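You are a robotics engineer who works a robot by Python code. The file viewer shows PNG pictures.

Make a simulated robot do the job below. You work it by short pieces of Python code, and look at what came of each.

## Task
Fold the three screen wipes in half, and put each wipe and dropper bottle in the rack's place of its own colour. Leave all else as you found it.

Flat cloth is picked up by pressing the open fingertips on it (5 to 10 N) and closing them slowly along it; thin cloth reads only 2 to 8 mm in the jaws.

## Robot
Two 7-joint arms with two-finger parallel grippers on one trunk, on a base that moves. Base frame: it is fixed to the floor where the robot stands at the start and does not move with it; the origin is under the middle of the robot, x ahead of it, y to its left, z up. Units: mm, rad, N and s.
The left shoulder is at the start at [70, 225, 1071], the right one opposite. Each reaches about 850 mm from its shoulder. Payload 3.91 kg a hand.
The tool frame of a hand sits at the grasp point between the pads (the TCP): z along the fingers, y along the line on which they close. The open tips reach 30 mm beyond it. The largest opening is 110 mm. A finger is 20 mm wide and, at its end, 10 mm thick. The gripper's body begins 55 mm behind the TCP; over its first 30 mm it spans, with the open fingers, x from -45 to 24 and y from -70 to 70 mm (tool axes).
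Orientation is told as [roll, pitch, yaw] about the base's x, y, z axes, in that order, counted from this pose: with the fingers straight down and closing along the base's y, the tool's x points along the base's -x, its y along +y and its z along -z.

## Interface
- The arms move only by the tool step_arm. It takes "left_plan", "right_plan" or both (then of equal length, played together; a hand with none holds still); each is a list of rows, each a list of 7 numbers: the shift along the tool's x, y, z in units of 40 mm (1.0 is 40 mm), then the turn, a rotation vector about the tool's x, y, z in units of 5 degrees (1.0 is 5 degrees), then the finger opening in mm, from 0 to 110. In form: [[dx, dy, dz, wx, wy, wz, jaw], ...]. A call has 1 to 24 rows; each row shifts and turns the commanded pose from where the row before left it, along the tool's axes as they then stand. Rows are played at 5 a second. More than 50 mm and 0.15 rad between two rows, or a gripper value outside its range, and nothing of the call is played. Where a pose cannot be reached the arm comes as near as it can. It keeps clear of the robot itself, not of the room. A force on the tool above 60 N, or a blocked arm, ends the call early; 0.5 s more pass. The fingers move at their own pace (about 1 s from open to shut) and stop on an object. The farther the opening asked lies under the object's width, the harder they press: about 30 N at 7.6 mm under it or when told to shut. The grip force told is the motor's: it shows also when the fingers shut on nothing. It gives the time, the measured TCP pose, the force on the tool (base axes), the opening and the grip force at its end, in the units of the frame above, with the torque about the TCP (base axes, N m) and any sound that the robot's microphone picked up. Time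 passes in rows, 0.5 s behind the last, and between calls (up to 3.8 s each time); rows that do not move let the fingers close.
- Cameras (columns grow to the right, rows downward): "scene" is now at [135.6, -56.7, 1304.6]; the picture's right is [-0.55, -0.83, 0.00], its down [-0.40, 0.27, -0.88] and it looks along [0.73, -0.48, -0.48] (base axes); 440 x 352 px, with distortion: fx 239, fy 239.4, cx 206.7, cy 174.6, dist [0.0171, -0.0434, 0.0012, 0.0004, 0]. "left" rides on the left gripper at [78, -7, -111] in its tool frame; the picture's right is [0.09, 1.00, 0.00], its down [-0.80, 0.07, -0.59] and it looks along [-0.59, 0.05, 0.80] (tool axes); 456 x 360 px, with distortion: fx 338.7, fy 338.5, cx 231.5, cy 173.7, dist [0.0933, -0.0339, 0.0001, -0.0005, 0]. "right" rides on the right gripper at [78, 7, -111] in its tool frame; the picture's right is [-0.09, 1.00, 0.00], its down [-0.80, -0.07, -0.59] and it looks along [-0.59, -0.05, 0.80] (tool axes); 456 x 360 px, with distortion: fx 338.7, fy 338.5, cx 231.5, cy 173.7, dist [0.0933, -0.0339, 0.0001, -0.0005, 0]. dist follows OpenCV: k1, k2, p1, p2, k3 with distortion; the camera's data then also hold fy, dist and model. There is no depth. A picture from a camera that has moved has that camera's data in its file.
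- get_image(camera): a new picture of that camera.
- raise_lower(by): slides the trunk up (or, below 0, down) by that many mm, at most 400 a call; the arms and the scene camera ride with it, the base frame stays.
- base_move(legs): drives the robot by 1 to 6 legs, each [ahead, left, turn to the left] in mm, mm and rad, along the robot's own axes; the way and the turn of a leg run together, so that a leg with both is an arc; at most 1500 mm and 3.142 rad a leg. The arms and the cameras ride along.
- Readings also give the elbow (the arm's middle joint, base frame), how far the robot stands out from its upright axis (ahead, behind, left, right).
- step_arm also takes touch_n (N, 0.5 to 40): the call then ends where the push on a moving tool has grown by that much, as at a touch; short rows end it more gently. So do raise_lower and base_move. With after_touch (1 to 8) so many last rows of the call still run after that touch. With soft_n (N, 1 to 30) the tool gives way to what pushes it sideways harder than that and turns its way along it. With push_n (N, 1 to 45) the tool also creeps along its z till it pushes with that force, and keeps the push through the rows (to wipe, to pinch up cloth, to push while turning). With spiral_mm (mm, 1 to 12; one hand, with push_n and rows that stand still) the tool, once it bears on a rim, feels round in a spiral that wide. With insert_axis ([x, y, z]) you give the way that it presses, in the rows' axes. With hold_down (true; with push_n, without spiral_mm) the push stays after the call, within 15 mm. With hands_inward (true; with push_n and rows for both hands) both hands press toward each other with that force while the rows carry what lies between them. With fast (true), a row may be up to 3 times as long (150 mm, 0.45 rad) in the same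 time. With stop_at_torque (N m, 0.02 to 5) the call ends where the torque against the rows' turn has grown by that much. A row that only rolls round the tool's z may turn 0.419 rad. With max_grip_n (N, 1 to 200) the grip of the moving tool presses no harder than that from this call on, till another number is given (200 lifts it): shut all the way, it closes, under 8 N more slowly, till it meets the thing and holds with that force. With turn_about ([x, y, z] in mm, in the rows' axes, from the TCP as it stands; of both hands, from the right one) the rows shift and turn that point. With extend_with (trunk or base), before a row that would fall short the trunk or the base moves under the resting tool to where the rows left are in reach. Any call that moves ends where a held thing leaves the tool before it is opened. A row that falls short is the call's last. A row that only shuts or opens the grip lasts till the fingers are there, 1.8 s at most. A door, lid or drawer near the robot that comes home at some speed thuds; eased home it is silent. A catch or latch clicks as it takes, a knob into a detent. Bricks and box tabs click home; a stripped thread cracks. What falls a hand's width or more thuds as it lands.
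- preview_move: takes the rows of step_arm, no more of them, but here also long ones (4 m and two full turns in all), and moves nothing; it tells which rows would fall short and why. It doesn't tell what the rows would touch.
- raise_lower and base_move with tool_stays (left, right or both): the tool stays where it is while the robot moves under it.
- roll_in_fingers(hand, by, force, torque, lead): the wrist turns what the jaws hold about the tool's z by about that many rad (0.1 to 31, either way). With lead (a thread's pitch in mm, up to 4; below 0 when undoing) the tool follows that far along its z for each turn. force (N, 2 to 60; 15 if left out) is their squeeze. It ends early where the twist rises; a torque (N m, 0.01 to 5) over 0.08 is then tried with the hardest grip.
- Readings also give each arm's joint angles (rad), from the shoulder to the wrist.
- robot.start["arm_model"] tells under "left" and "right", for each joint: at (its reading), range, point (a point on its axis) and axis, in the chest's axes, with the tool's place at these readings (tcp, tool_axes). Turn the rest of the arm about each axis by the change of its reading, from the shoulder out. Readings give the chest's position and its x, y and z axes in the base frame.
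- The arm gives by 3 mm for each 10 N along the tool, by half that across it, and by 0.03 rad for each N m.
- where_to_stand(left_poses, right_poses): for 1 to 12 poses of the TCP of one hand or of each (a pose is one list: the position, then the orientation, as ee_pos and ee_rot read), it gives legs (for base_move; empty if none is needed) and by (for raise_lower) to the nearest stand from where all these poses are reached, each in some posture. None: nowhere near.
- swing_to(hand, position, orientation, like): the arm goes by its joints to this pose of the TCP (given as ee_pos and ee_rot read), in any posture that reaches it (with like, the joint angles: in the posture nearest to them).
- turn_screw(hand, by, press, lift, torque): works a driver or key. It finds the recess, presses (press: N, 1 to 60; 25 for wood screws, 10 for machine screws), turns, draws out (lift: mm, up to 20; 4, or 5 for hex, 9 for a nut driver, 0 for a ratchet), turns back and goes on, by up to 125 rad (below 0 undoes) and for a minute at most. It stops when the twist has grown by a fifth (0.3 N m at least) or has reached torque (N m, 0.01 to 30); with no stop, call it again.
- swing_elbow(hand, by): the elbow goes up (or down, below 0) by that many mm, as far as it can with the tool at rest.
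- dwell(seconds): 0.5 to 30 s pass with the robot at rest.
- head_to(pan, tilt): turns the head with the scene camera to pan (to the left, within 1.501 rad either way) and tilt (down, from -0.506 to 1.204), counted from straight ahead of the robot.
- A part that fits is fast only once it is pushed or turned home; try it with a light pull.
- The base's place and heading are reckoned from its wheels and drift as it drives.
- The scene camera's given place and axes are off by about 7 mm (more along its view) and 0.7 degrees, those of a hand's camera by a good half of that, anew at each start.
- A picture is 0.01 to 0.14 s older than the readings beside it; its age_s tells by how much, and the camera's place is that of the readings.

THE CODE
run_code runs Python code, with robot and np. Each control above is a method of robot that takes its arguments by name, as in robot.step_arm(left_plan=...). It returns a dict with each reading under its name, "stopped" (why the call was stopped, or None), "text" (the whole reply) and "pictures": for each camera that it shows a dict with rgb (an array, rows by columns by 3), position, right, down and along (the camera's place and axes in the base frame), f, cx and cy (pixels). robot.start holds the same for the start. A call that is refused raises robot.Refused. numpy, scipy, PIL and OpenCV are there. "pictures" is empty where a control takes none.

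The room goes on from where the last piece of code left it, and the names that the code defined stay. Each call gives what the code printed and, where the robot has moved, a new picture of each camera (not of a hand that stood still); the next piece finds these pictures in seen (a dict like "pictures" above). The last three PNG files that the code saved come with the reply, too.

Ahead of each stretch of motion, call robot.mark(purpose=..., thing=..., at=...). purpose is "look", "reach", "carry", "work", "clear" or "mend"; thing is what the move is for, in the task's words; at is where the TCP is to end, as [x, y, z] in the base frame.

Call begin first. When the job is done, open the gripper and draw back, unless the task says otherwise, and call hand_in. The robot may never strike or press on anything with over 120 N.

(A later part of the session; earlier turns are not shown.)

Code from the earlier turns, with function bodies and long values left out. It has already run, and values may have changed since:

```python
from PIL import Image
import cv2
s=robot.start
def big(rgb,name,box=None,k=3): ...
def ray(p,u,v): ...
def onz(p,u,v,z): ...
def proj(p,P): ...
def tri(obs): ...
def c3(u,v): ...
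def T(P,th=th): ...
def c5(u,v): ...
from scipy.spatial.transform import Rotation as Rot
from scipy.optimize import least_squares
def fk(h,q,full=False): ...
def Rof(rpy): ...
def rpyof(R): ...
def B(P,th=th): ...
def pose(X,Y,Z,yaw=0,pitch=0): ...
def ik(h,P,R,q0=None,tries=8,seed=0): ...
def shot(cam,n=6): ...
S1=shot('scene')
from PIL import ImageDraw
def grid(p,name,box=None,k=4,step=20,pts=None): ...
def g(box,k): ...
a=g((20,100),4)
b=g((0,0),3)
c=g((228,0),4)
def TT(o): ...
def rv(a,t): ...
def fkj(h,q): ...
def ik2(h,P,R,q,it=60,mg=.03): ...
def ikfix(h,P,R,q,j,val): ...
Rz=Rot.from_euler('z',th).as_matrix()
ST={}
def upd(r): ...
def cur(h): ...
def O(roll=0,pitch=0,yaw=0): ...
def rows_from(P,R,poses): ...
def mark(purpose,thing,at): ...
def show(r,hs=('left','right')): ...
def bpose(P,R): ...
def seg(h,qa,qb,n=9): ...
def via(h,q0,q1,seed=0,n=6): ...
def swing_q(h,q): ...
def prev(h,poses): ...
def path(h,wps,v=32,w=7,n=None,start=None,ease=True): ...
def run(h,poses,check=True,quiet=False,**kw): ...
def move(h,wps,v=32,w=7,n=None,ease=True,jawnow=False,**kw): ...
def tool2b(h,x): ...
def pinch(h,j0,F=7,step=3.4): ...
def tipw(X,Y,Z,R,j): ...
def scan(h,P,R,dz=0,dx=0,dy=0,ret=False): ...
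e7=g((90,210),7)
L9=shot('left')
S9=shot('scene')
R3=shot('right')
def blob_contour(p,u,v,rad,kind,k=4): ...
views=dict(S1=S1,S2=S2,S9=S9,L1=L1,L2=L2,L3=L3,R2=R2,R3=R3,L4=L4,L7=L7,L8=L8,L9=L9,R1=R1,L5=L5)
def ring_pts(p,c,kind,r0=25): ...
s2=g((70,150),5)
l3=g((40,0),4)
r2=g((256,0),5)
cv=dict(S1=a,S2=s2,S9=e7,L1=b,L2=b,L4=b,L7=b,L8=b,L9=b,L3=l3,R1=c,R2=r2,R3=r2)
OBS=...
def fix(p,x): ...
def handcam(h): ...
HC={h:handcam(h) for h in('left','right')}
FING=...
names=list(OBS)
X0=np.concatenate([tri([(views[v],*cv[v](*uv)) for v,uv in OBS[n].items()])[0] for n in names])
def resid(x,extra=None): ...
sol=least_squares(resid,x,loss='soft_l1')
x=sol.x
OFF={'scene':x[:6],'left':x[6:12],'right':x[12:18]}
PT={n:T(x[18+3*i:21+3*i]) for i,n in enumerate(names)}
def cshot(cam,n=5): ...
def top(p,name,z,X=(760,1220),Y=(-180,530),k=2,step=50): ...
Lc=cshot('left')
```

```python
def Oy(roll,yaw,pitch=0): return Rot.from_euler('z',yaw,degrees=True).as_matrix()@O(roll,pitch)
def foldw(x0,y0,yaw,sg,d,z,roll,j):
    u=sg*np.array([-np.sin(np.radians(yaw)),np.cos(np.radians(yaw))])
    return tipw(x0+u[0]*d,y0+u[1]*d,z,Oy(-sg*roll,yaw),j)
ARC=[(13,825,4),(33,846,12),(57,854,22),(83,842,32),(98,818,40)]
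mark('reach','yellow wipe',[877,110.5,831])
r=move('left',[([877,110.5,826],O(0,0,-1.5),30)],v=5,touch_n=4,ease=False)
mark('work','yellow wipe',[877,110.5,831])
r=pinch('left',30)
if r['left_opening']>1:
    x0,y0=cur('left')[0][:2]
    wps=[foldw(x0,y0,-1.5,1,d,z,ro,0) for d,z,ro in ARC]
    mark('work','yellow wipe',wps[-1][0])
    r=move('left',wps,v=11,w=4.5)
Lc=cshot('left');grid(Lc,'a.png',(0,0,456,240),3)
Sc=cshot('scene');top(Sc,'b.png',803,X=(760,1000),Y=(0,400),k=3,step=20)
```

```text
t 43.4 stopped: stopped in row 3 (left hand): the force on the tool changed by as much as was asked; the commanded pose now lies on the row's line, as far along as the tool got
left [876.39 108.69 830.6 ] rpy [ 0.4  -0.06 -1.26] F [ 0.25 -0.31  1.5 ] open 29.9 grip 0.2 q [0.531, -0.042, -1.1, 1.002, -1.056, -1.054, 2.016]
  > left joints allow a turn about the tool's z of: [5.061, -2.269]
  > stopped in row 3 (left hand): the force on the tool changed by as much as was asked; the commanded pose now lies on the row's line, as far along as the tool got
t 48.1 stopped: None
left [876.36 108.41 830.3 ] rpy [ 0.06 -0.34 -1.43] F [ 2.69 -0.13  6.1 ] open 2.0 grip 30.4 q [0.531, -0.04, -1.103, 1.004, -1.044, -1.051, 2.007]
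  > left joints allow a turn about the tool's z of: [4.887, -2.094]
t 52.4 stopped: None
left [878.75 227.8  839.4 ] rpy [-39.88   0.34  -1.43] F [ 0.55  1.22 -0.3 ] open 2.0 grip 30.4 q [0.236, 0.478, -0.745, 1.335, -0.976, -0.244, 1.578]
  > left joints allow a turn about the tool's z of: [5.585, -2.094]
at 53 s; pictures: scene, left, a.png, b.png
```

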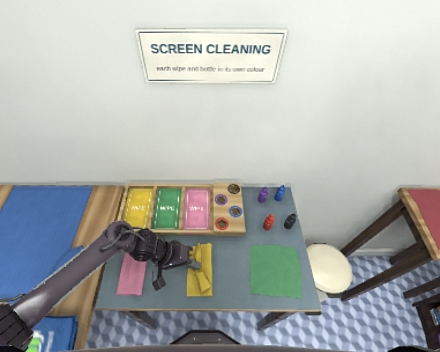

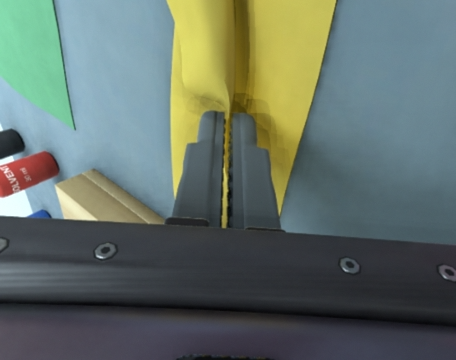

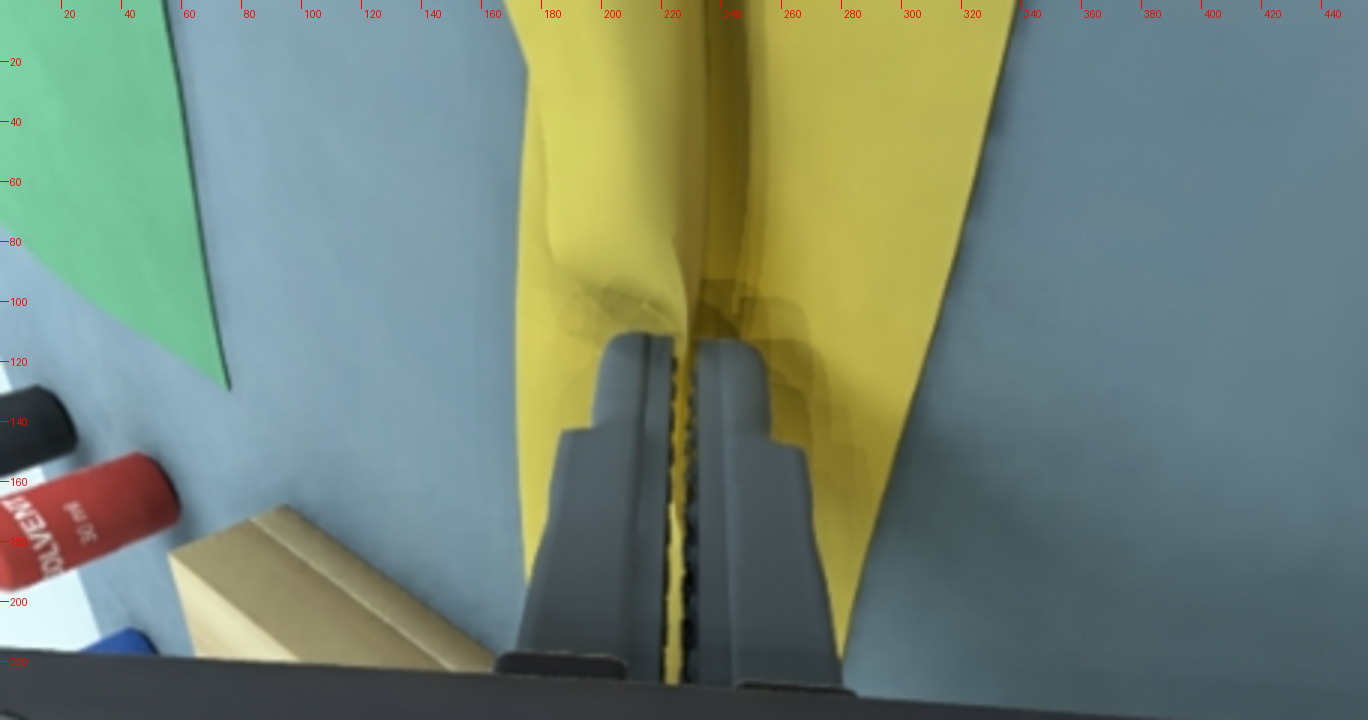

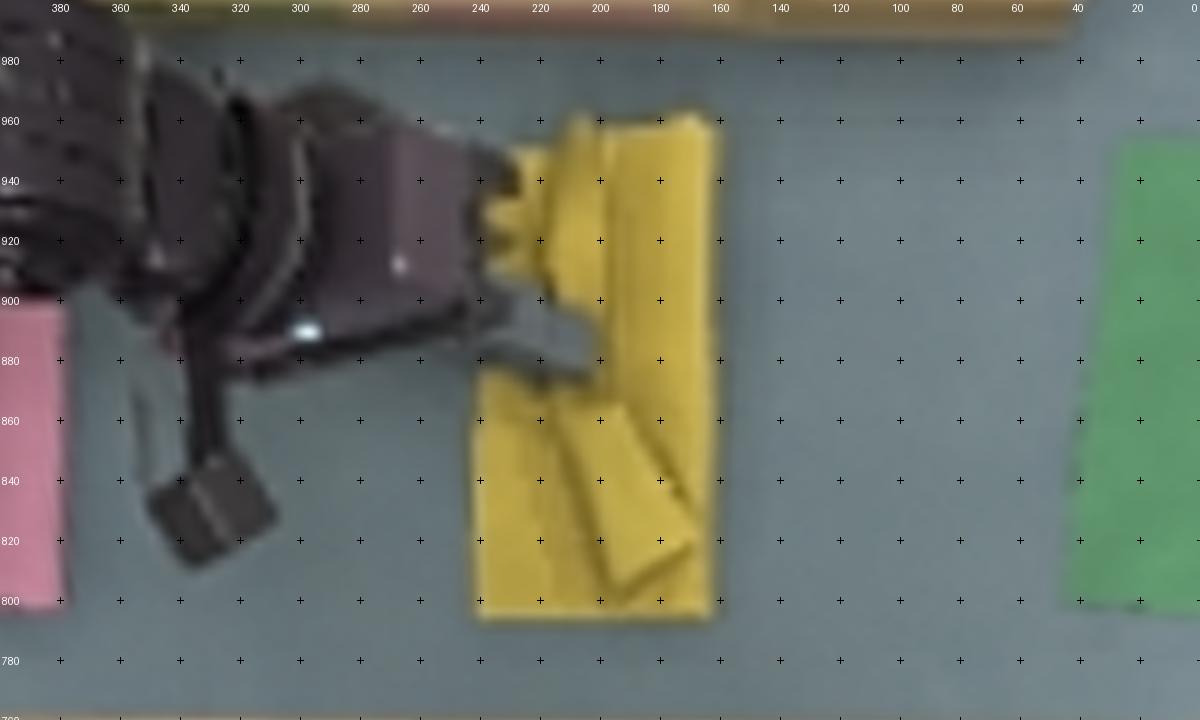

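```python
def release(h,x0,y0,yaw,sg,d0=98):
    ps=[foldw(x0,y0,yaw,sg,d0,819,40,10),foldw(x0,y0,yaw,sg,d0,820,40,18),foldw(x0,y0,yaw,sg,d0+1,821,40,24)]
    ps+=path(h,[foldw(x0,y0,yaw,sg,d0+29,823,38,24),foldw(x0,y0,yaw,sg,d0+51,845,28,24)],v=10,w=4,start=ps[-1])
    return ps
ps=release('left',x0,y0,-1.5,1)
mark('clear','yellow wipe',ps[-1][0])
r=run('left',ps)
Lc=cshot('left');grid(Lc,'a.png',(0,0,456,240),3)
Sc=cshot('scene');top(Sc,'b.png',803,X=(760,1000),Y=(0,400),k=3,step=20)
```

```text
t 56.0 stopped: None
left [882.44 270.64 872.5 ] rpy [-27.85  -0.11  -1.43] F [0.09 0.2  0.1 ] open 24.4 grip 0.1 q [0.269, 0.593, -0.75, 1.541, -1.079, -0.445, 1.772]
  > left joints allow a turn about the tool's z of: [5.585, -1.745]
at 56 s; pictures: scene, left, a.png, b.png
```

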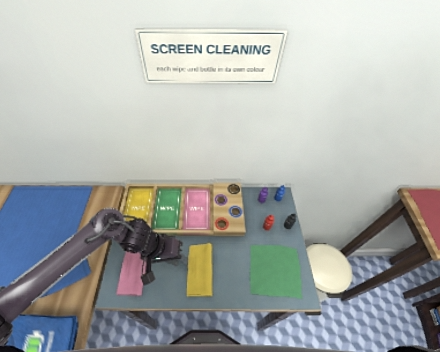

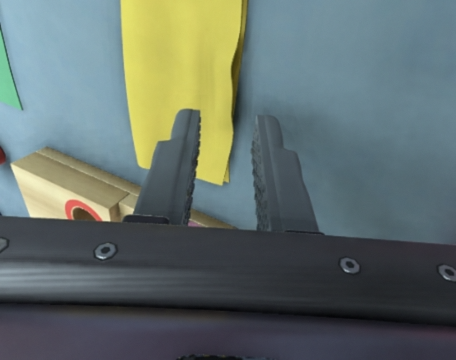

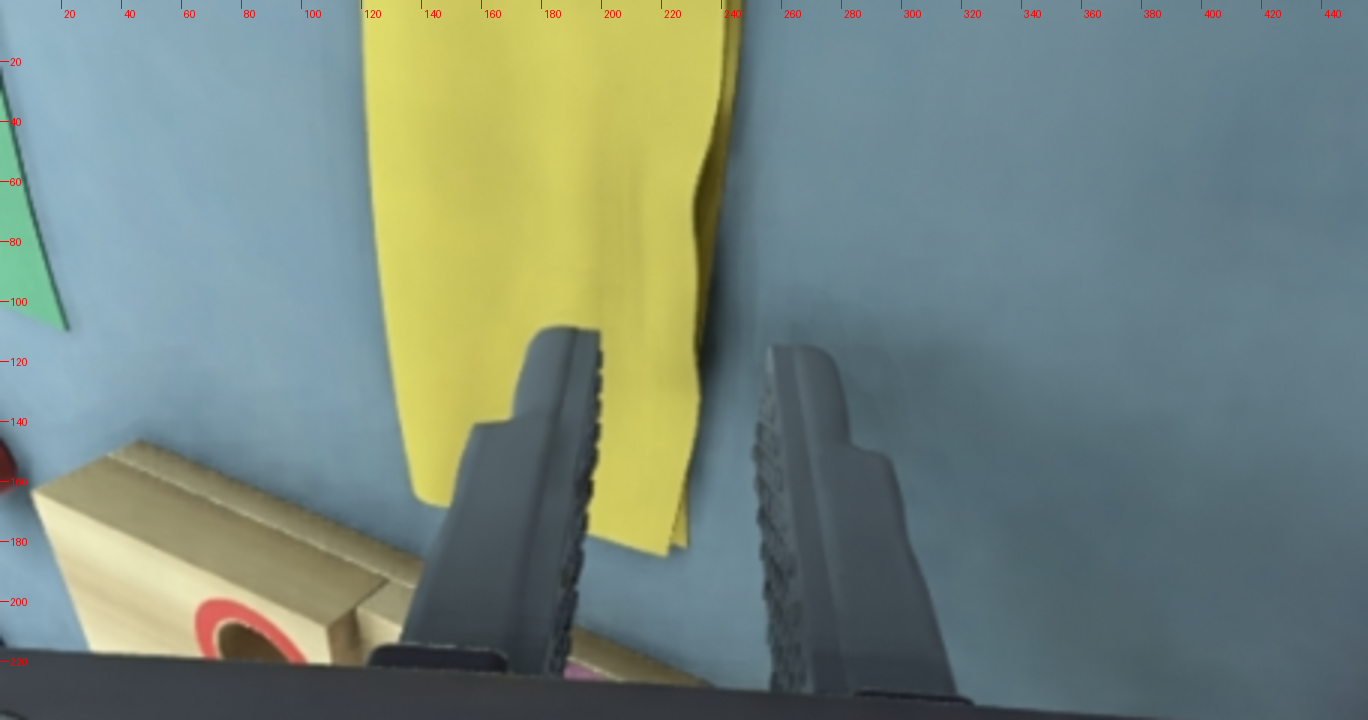

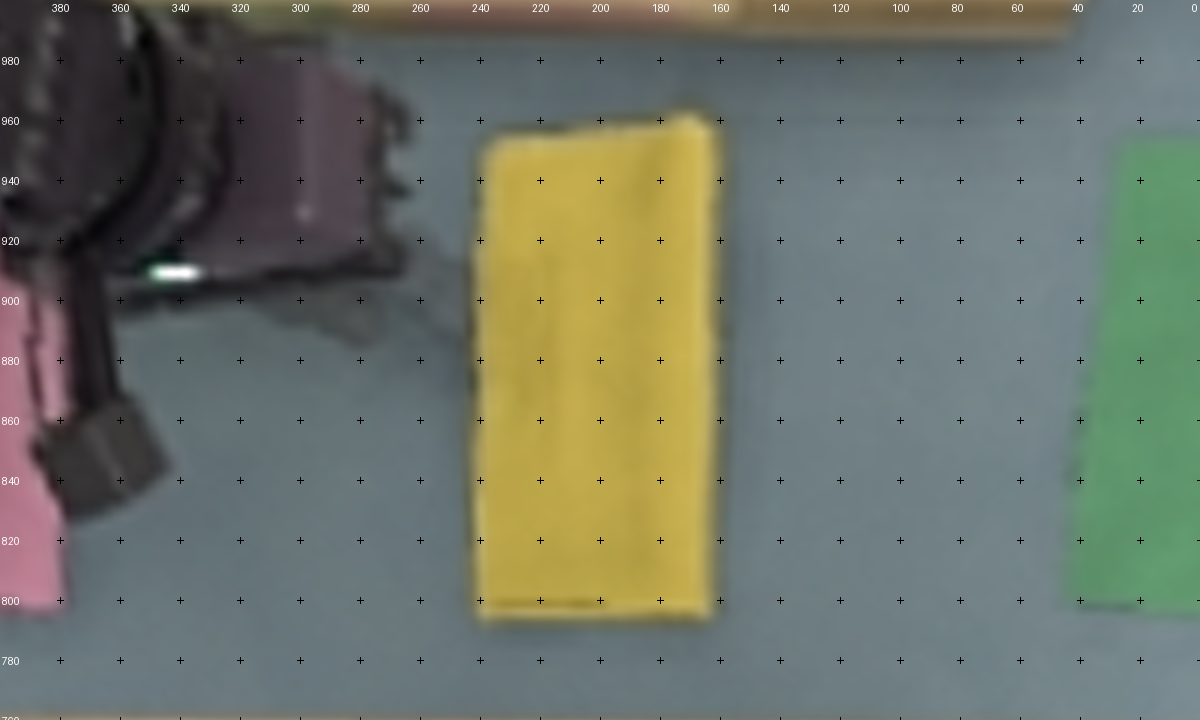

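```python
gy=-6.3
G=[([850,-125,1000],O(0,0,gy),30),([867,-104,843],O(0,0,gy),30),([867,-104,831],O(0,0,gy),30)]+[foldw(867,-104,gy,1,d,z,ro,0) for d,z,ro in ARC]+[foldw(867,-104,gy,1,149,845,28,0)]
prev('right',G)
prev('right',G[1:])
print('left')
prev('left',[([878,202,870],O(),36),([878,202,832],O(),36),([878,202,895],O(),36),([1095,438,895],O(),36),([1095,438,841],O(),36),([1095,438,890],O(),36),([880,418,880],O(),36),([880,418,832],O(),36),([880,418,895],O(),36),([1095,215,895],O(),36),([1095,215,841],O(),36),([1095,215,890],O(),36),([880,-10,880],O(),36),([880,-10,832],O(),36),([880,-10,895],O(),36),([1095,327,895],O(),36),([1095,327,841],O(),36)])
grid(S1,'a.png',(100,280,340,352),5);grid(S9,'b.png',(100,280,340,352),5)
```

```text
right hand would fall short: row 2, 3, 4, 5, 6, 7, 8, 9 (row 2: joint 1, 2 at its end (1 is at the shoulder); short by 109.0 mm and 0.0 rad; another posture of the arm reaches the last pose; with extend_with the robot looks for a place from which the rows are in reach)
right hand would fall short: row 1, 2, 3, 4, 5, 6, 7, 8 (row 1: joint 1, 2 at its end (1 is at the shoulder); short by 107.0 mm and 0.017 rad; another posture of the arm reaches the last pose; with extend_with the robot looks for a place from which the rows are in reach)
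left
left hand would fall short: row 11, 13, 14, 15, 16 (row 11: the arm is stretched; short by 10.0 mm and 0.0 rad; another posture of the arm reaches the last pose; with extend_with the robot looks for a place from which the rows are in reach)
at 56 s; pictures: scene, a.png, b.png
```

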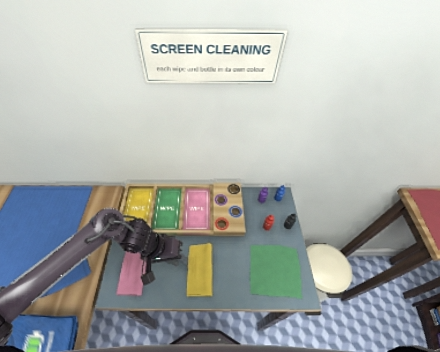

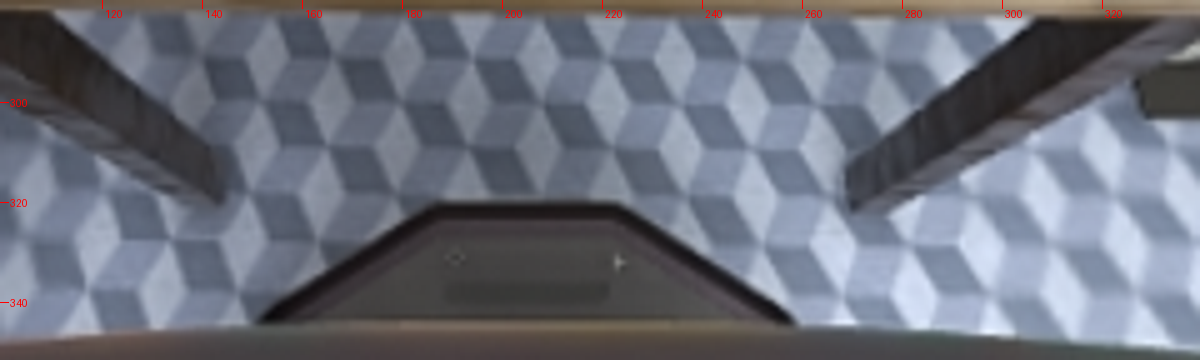

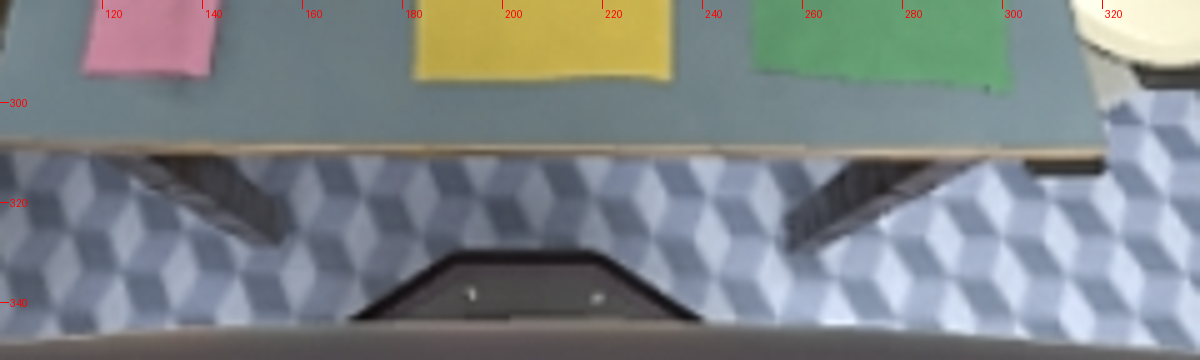

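```python
k5=g((100,280),5);S1c=fix(S1,OFF['scene']);S9c=fix(S9,OFF['scene'])
print(TT([(S1c,*k5(435,203)),(S9c,*k5(455,251))]),TT([(S1c,*k5(620,203)),(S9c,*k5(598,251))]))
for z in(150,250,330):print(z,[T(onz(S1c,*k5(*u),z))[:2] for u in[(435,203),(620,203),(257,320),(797,320)]])
print('leg',[T(onz(S1c,*k5(*u),0))[:2] for u in[(848,210),(885,213),(846,165),(222,207)]])
def ok(h,P,R,dx,dy,dz):
    o=scan(h,P,R,dz,dx,dy,ret=True)
    o=[q for q in o if q[5]>-1.55 or abs(q[6])>.9]
    return len(o)
def Ot(az,tilt): return Rot.from_euler('z',az,degrees=True).as_matrix()@O(0,-tilt)
tests=[('gpinch',[867,-104,831],O(0,0,gy)),('gtop',*foldw(867,-104,gy,1,57,854,22,0)[:2]),('gend',*foldw(867,-104,gy,1,98,818,40,0)[:2]),('gpick',[878,-12,895],O(0,0,gy)),('ppick',[880,418,895],O()),('ty',[1095,438,841],O()),('tp',[1095,215,841],O()),('blue',[1147,-105,862],Ot(-20,30)),('black',[1028,-120,862],Ot(-20,30)),('hblack',[1168,71,868],Ot(-20,30)),('hred',[1019,125,915],Ot(-20,30))]
for dx,dy,dz in[(0,-130,-40),(0,-180,-40),(0,-180,-70),(0,-220,-70)]:
    print(dx,dy,dz,{n:ok('left',P,R,dx,dy,dz) for n,P,R in tests})
```

```text
(array([756.43, 253.3 , 241.31]), [0.7, 0.7]) (array([751.7 , 117.85, 278.47]), [0.4, 0.4])
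150 [array([767.55, 258.83]), array([766.54, 109.  ]), array([689.15, 392.99]), array([686.3 , -23.93])]
250 [array([755.76, 252.13]), array([754.84, 115.61]), array([684.32, 374.38]), array([681.73,  -5.52])]
330 [array([746.32, 246.76]), array([745.48, 120.89]), array([680.45, 359.49]), array([678.06,   9.2 ])]
leg [array([ 776.51, -109.7 ]), array([ 773.69, -143.31]), array([ 812.93, -113.75]), array([782.8 , 463.93])]
0 -130 -40 {'gpinch': 5, 'gtop': 4, 'gend': 0, 'gpick': 4, 'ppick': 2, 'ty': 5, 'tp': 7, 'blue': 0, 'black': 2, 'hblack': 2, 'hred': 4}
0 -180 -40 {'gpinch': 6, 'gtop': 6, 'gend': 0, 'gpick': 3, 'ppick': 3, 'ty': 3, 'tp': 7, 'blue': 0, 'black': 3, 'hblack': 2, 'hred': 4}
0 -180 -70 {'gpinch': 5, 'gtop': 1, 'gend': 0, 'gpick': 2, 'ppick': 2, 'ty': 5, 'tp': 7, 'blue': 2, 'black': 4, 'hblack': 2, 'hred': 4}
0 -220 -70 {'gpinch': 5, 'gtop': 1, 'gend': 0, 'gpick': 2, 'ppick': 3, 'ty': 3, 'tp': 7, 'blue': 2, 'black': 4, 'hblack': 3, 'hred': 4}
at 56 s; pictures: none, as the robot has not moved
```

```python
mark('reach','green wipe',[882,81,872])
r=robot.base_move(legs=[[0,-190,0]]);show(r);print(r['robot x, y, heading'],r['stands out'])
CH=T(ST['chest position']);print(CH)
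Sc=cshot('scene');top(Sc,'a.png',801);top(Sc,'b.png',834,X=(970,1220),Y=(-180,280),k=3,step=20)
Lc=cshot('left');top(Lc,'c.png',801,X=(780,1060),Y=(-180,160),k=3,step=20)
```

```text
t 58.2 stopped: None
left [881.86  76.78 872.7 ] rpy [-27.85  -0.11  -1.43] F [-0.22 -0.05 -0.3 ] open 24.4 grip 0.1 q [0.269, 0.592, -0.75, 1.539, -1.079, -0.445, 1.772]
right [ 787.49 -435.48 1402.3 ] rpy [ 0.23  0.06 -0.06] F [-0.61 -0.36 -0.4 ] open 109.9 grip 0.0 q [0.428, 2.557, -0.154, 2.054, -1.463, 0.974, 1.805]
[381.0, -322.7, -0.684] [437.0, 265.0, 460.0, 496.0]
[ 504.65  -11.48 1402.6 ]
at 58 s; pictures: scene, right, left, a.png, b.png, c.png
```

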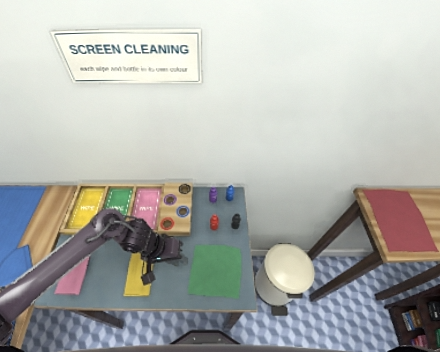

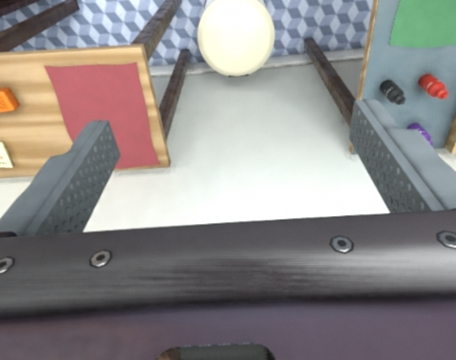

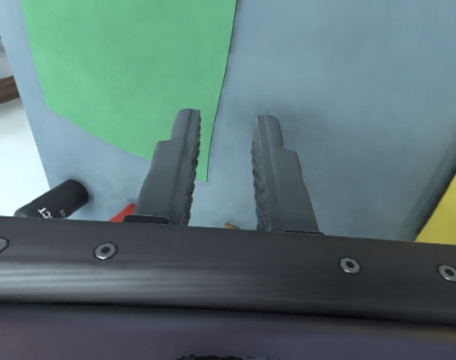

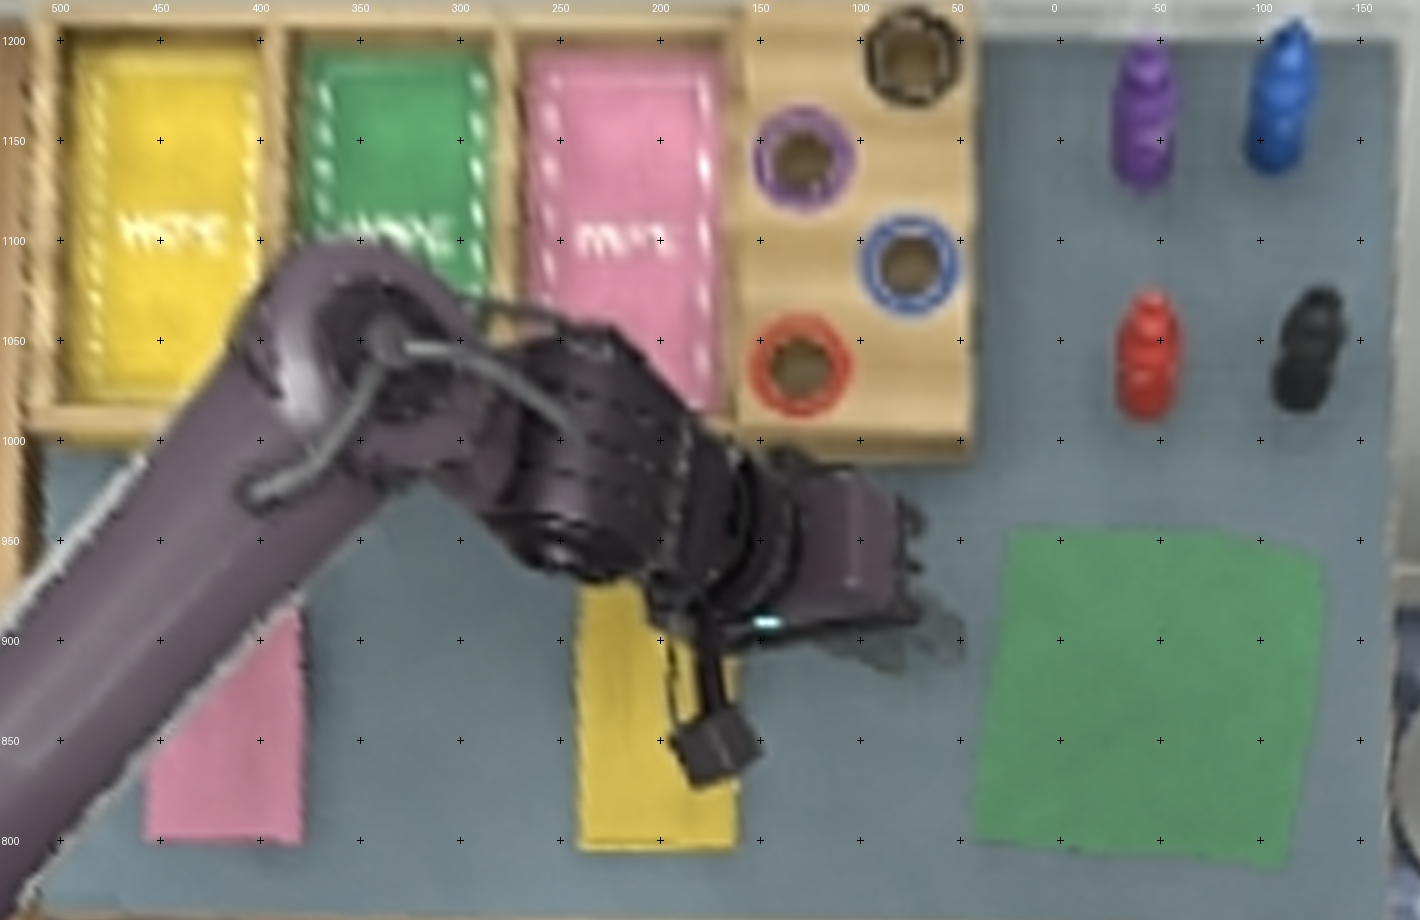

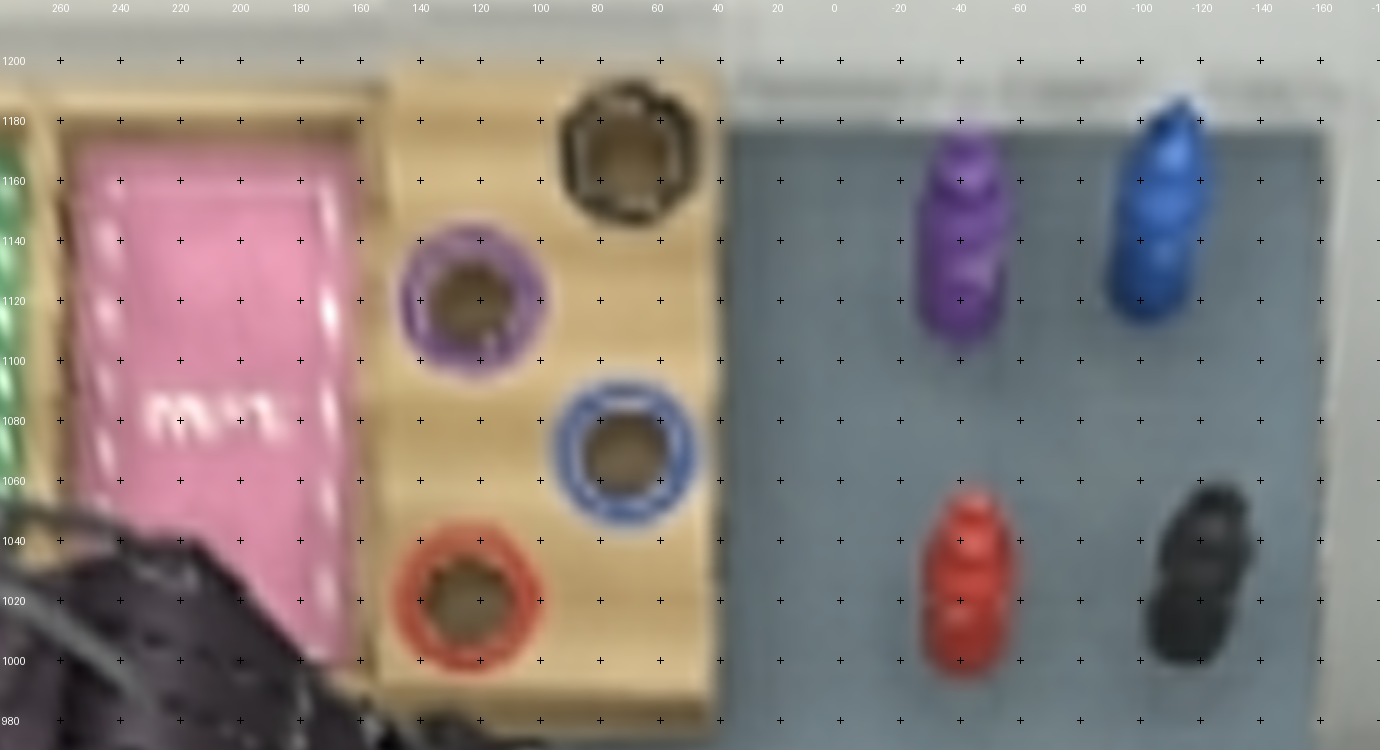

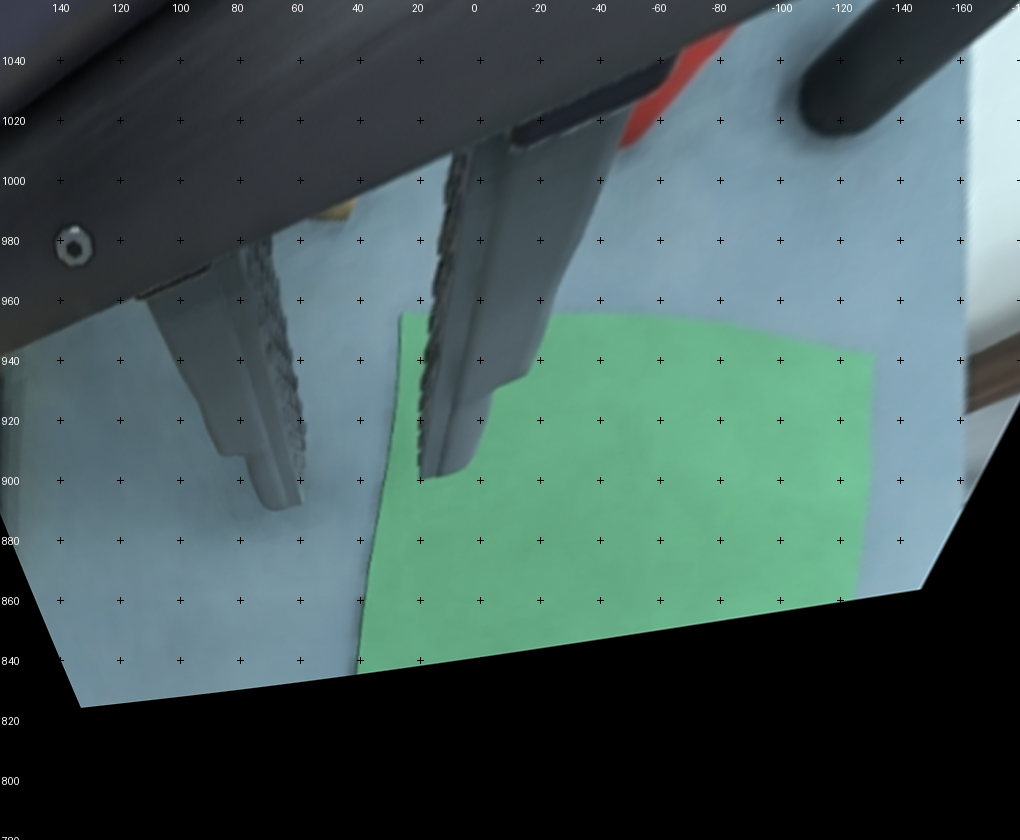

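```python
prev('left',G[1:])
mark('reach','green wipe',[866.5,-104,842])
r=move('left',[([868,-80,866],O(-2,0,gy),30),([866.5,-104,842],O(0,0,gy),30)],v=32)
Lc=cshot('left');top(Lc,'a.png',801,X=(800,960),Y=(-190,-10),k=5,step=10)
```

```text
every row is in reach
t 61.4 stopped: None
left [ 866.71 -103.14  839.3 ] rpy [ 0.    0.17 -6.3 ] F [-0.21 -0.69  0.1 ] open 29.7 grip 0.1 q [0.531, -0.082, -1.107, 0.991, -1.072, -1.07, 1.962]
  > left joints allow a turn about the tool's z of: [4.712, -1.92]
at 61 s; pictures: scene, left, a.png
```

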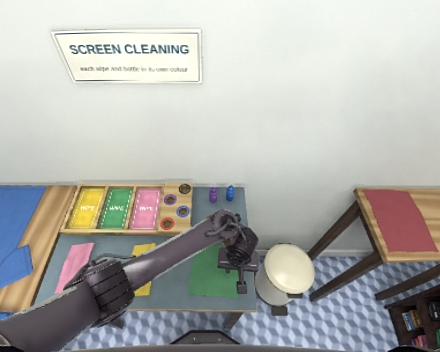

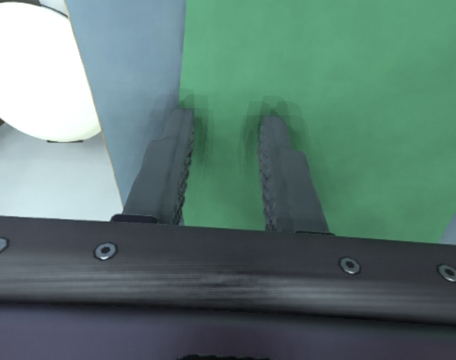

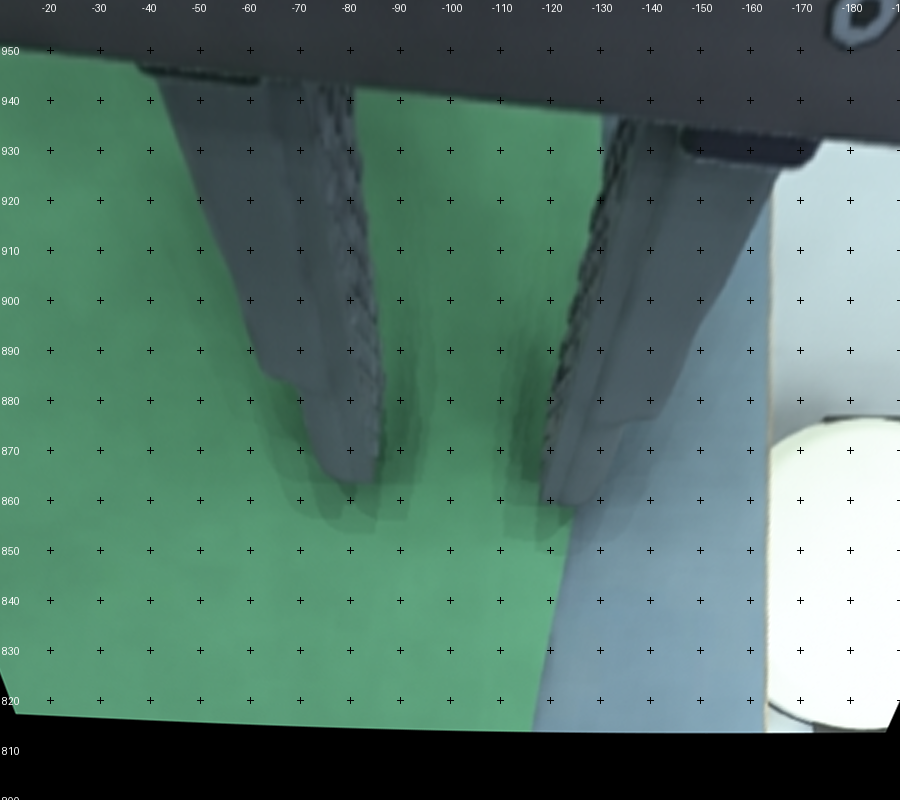

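```python
mark('reach','green wipe',[866.5,-104,831])
r=move('left',[([866.5,-104,826],O(0,0,gy),30)],v=5,touch_n=4,ease=False)
mark('work','green wipe',[866.5,-104,831])
r=pinch('left',30)
if r['left_opening']>1:
    x0,y0=cur('left')[0][:2]
    wps=[foldw(x0,y0,gy,1,d,z,ro,0) for d,z,ro in ARC]
    mark('work','green wipe',wps[-1][0])
    r=move('left',wps,v=11,w=4.5)
Lc=cshot('left');grid(Lc,'a.png',(0,0,456,240),3)
Sc=cshot('scene');top(Sc,'b.png',803,X=(760,1000),Y=(-180,220),k=3,step=20)
```

```text
t 62.7 stopped: stopped in row 3 (left hand): the force on the tool changed by as much as was asked; the commanded pose now lies on the row's line, as far along as the tool got
left [ 867.96 -103.41  831.3 ] rpy [-0.06  0.23 -6.36] F [-1.72  0.53  1.3 ] open 30.0 grip 0.1 q [0.534, -0.089, -1.122, 0.962, -1.033, -1.051, 1.934]
  > left joints allow a turn about the tool's z of: [4.363, -1.92]
  > stopped in row 3 (left hand): the force on the tool changed by as much as was asked; the commanded pose now lies on the row's line, as far along as the tool got
t 67.7 stopped: None
left [ 867.01 -105.09  830.4 ] rpy [-0.29 -0.11 -6.02] F [-1.5  -0.06  6.  ] open 2.0 grip 29.8 q [0.531, -0.087, -1.126, 0.963, -1.019, -1.049, 1.927]
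  > left joints allow a turn about the tool's z of: [4.363, -1.92]
t 72.0 stopped: None
left [879.34  14.28 839.3 ] rpy [-40.05   0.06  -6.19] F [ 0.33 -0.25  0.1 ] open 2.0 grip 29.9 q [0.281, 0.414, -0.754, 1.272, -1.031, -0.269, 1.522]
  > left joints allow a turn about the tool's z of: [5.585, -2.094]
at 72 s; pictures: scene, left, a.png, b.png
```

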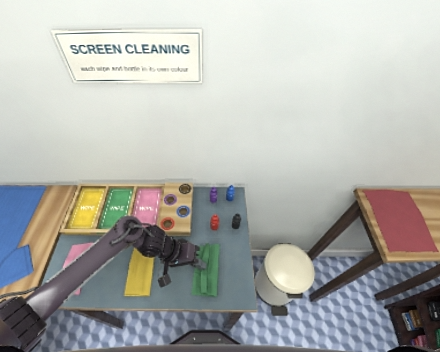

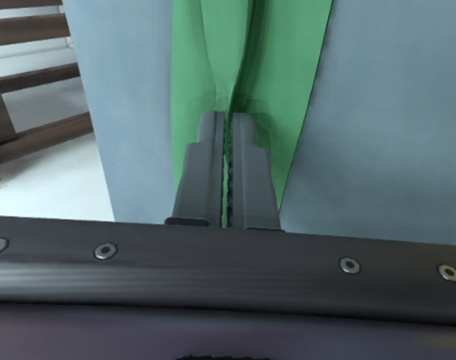

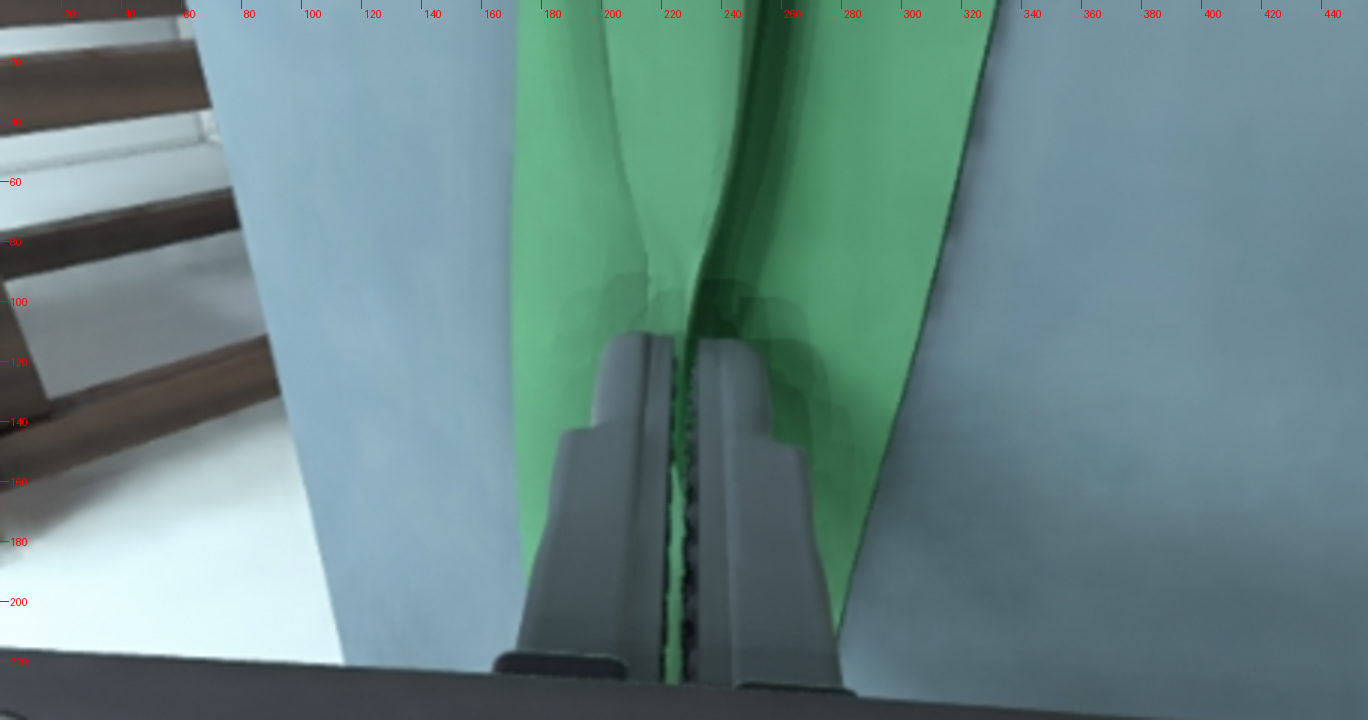

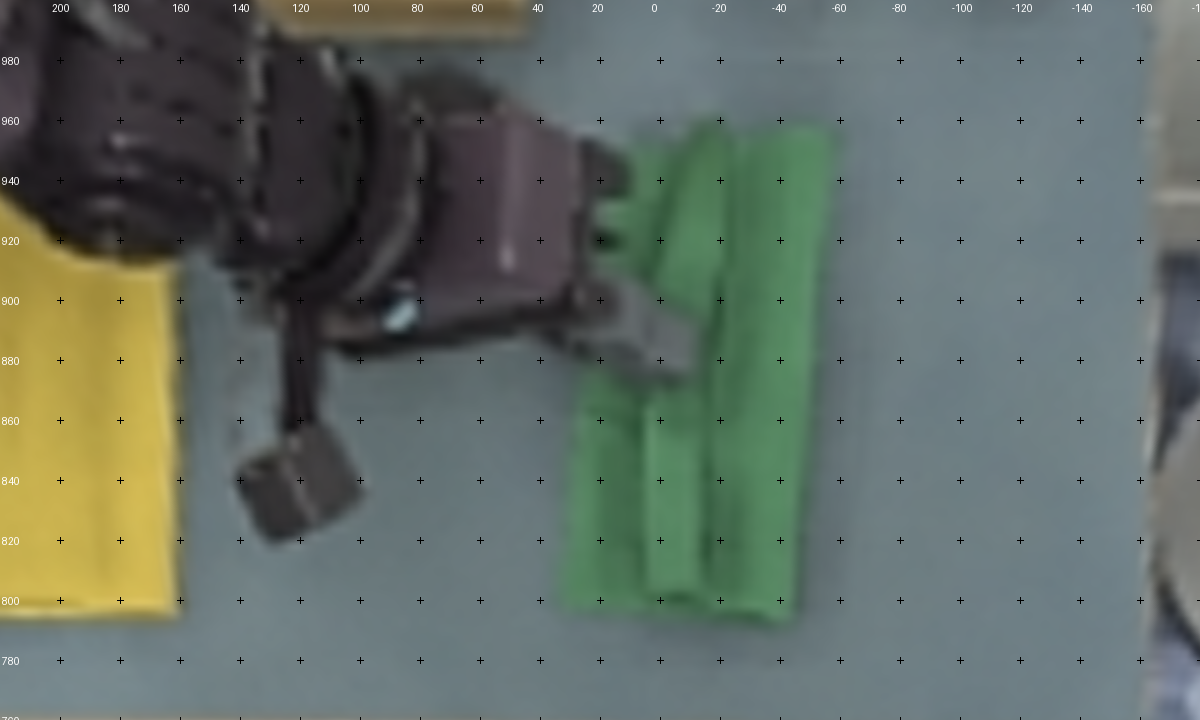

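```python
ps=release('left',x0,y0,gy,1)
mark('clear','green wipe',ps[-1][0])
r=run('left',ps)
Lc=cshot('left');grid(Lc,'a.png',(0,0,456,240),3)
Sc=cshot('scene');top(Sc,'b.png',804,X=(760,1000),Y=(-100,500),k=2.5,step=20)
```

```text
t 74.4 stopped: None
left [886.12  58.08 871.7 ] rpy [-27.79  -0.17  -6.53] F [ 0.34 -0.11  1.  ] open 24.0 grip 0.1 q [0.318, 0.522, -0.77, 1.477, -1.131, -0.466, 1.712]
  > left joints allow a turn about the tool's z of: [5.585, -1.92]
at 74 s; pictures: scene, left, a.png, b.png
```

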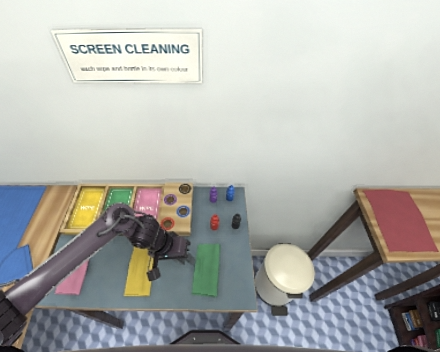

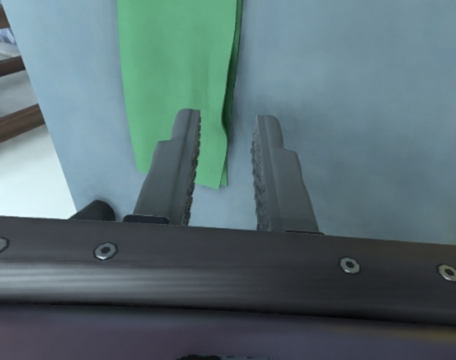

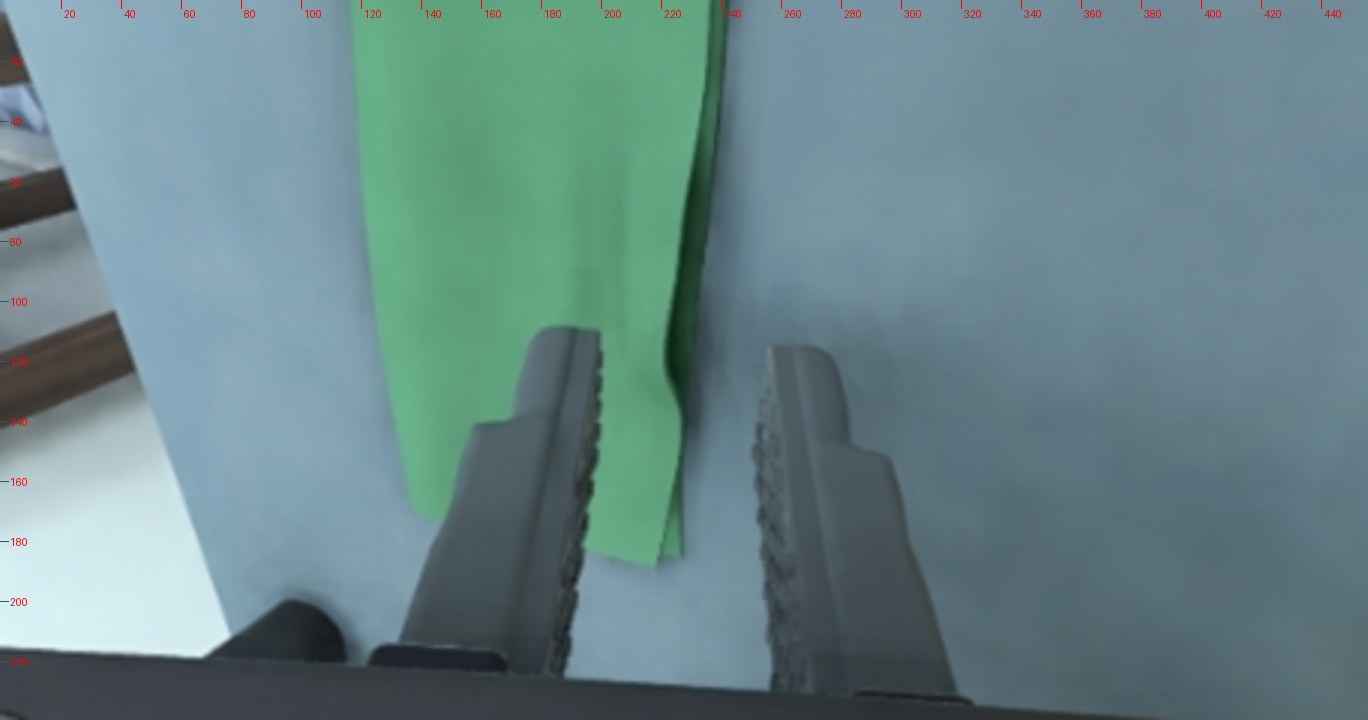

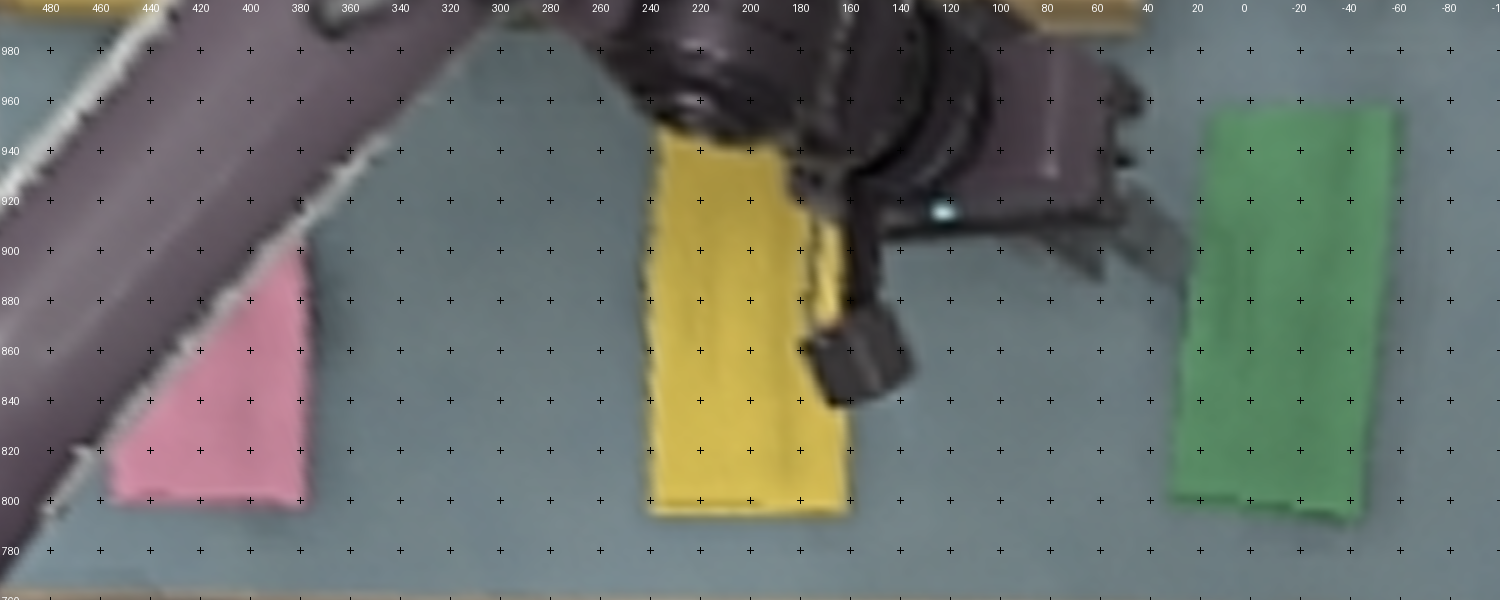

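```python
gy=-6.0
mark('reach','green wipe',[876,-15,833])
r=move('left',[([878,5,866],O(-5,0,gy),36),([876,-15,846],O(0,0,gy),36)],v=25)
Lc=cshot('left');top(Lc,'a.png',804,X=(800,970),Y=(-90,60),k=5,step=10)
r=move('left',[([876,-15,826],O(0,0,gy),36)],v=5,touch_n=4,ease=False)
mark('work','green wipe',[876,-15,832])
r=pinch('left',36,F=8)
Lc=cshot('left');grid(Lc,'b.png',(0,0,456,240),3)
Sc=cshot('scene');top(Sc,'c.png',804,X=(760,1000),Y=(-150,150),k=3,step=20)
```

```text
t 76.3 stopped: None
left [874.69 -18.51 845.8 ] rpy [ 0.17  0.34 -6.13] F [-0.94 -0.12  0.  ] open 36.1 grip 0.0 q [0.487, 0.147, -1.03, 1.229, -1.223, -1.051, 2.026]
  > left joints allow a turn about the tool's z of: [6.109, -2.967]
t 77.8 stopped: stopped in row 5 (left hand): the force on the tool changed by as much as was asked; the commanded pose now lies on the row's line, as far along as the tool got
left [876.61 -14.38 833.1 ] rpy [-0.11 -0.23 -6.02] F [-1.48  0.86  1.6 ] open 36.1 grip 0.1 q [0.485, 0.164, -1.063, 1.208, -1.133, -1.018, 1.962]
  > left joints allow a turn about the tool's z of: [6.109, -2.967]
  > stopped in row 5 (left hand): the force on the tool changed by as much as was asked; the commanded pose now lies on the row's line, as far along as the tool got
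t 91.0 stopped: None
left [877.13 -14.21 832.4 ] rpy [ 0.11 -0.34 -5.96] F [-0.37  1.89  7.6 ] open 2.7 grip 5.5 q [0.487, 0.159, -1.063, 1.199, -1.131, -1.023, 1.96]
  > left joints allow a turn about the tool's z of: [5.934, -2.967]
at 91 s; pictures: scene, left, a.png, b.png, c.png
```

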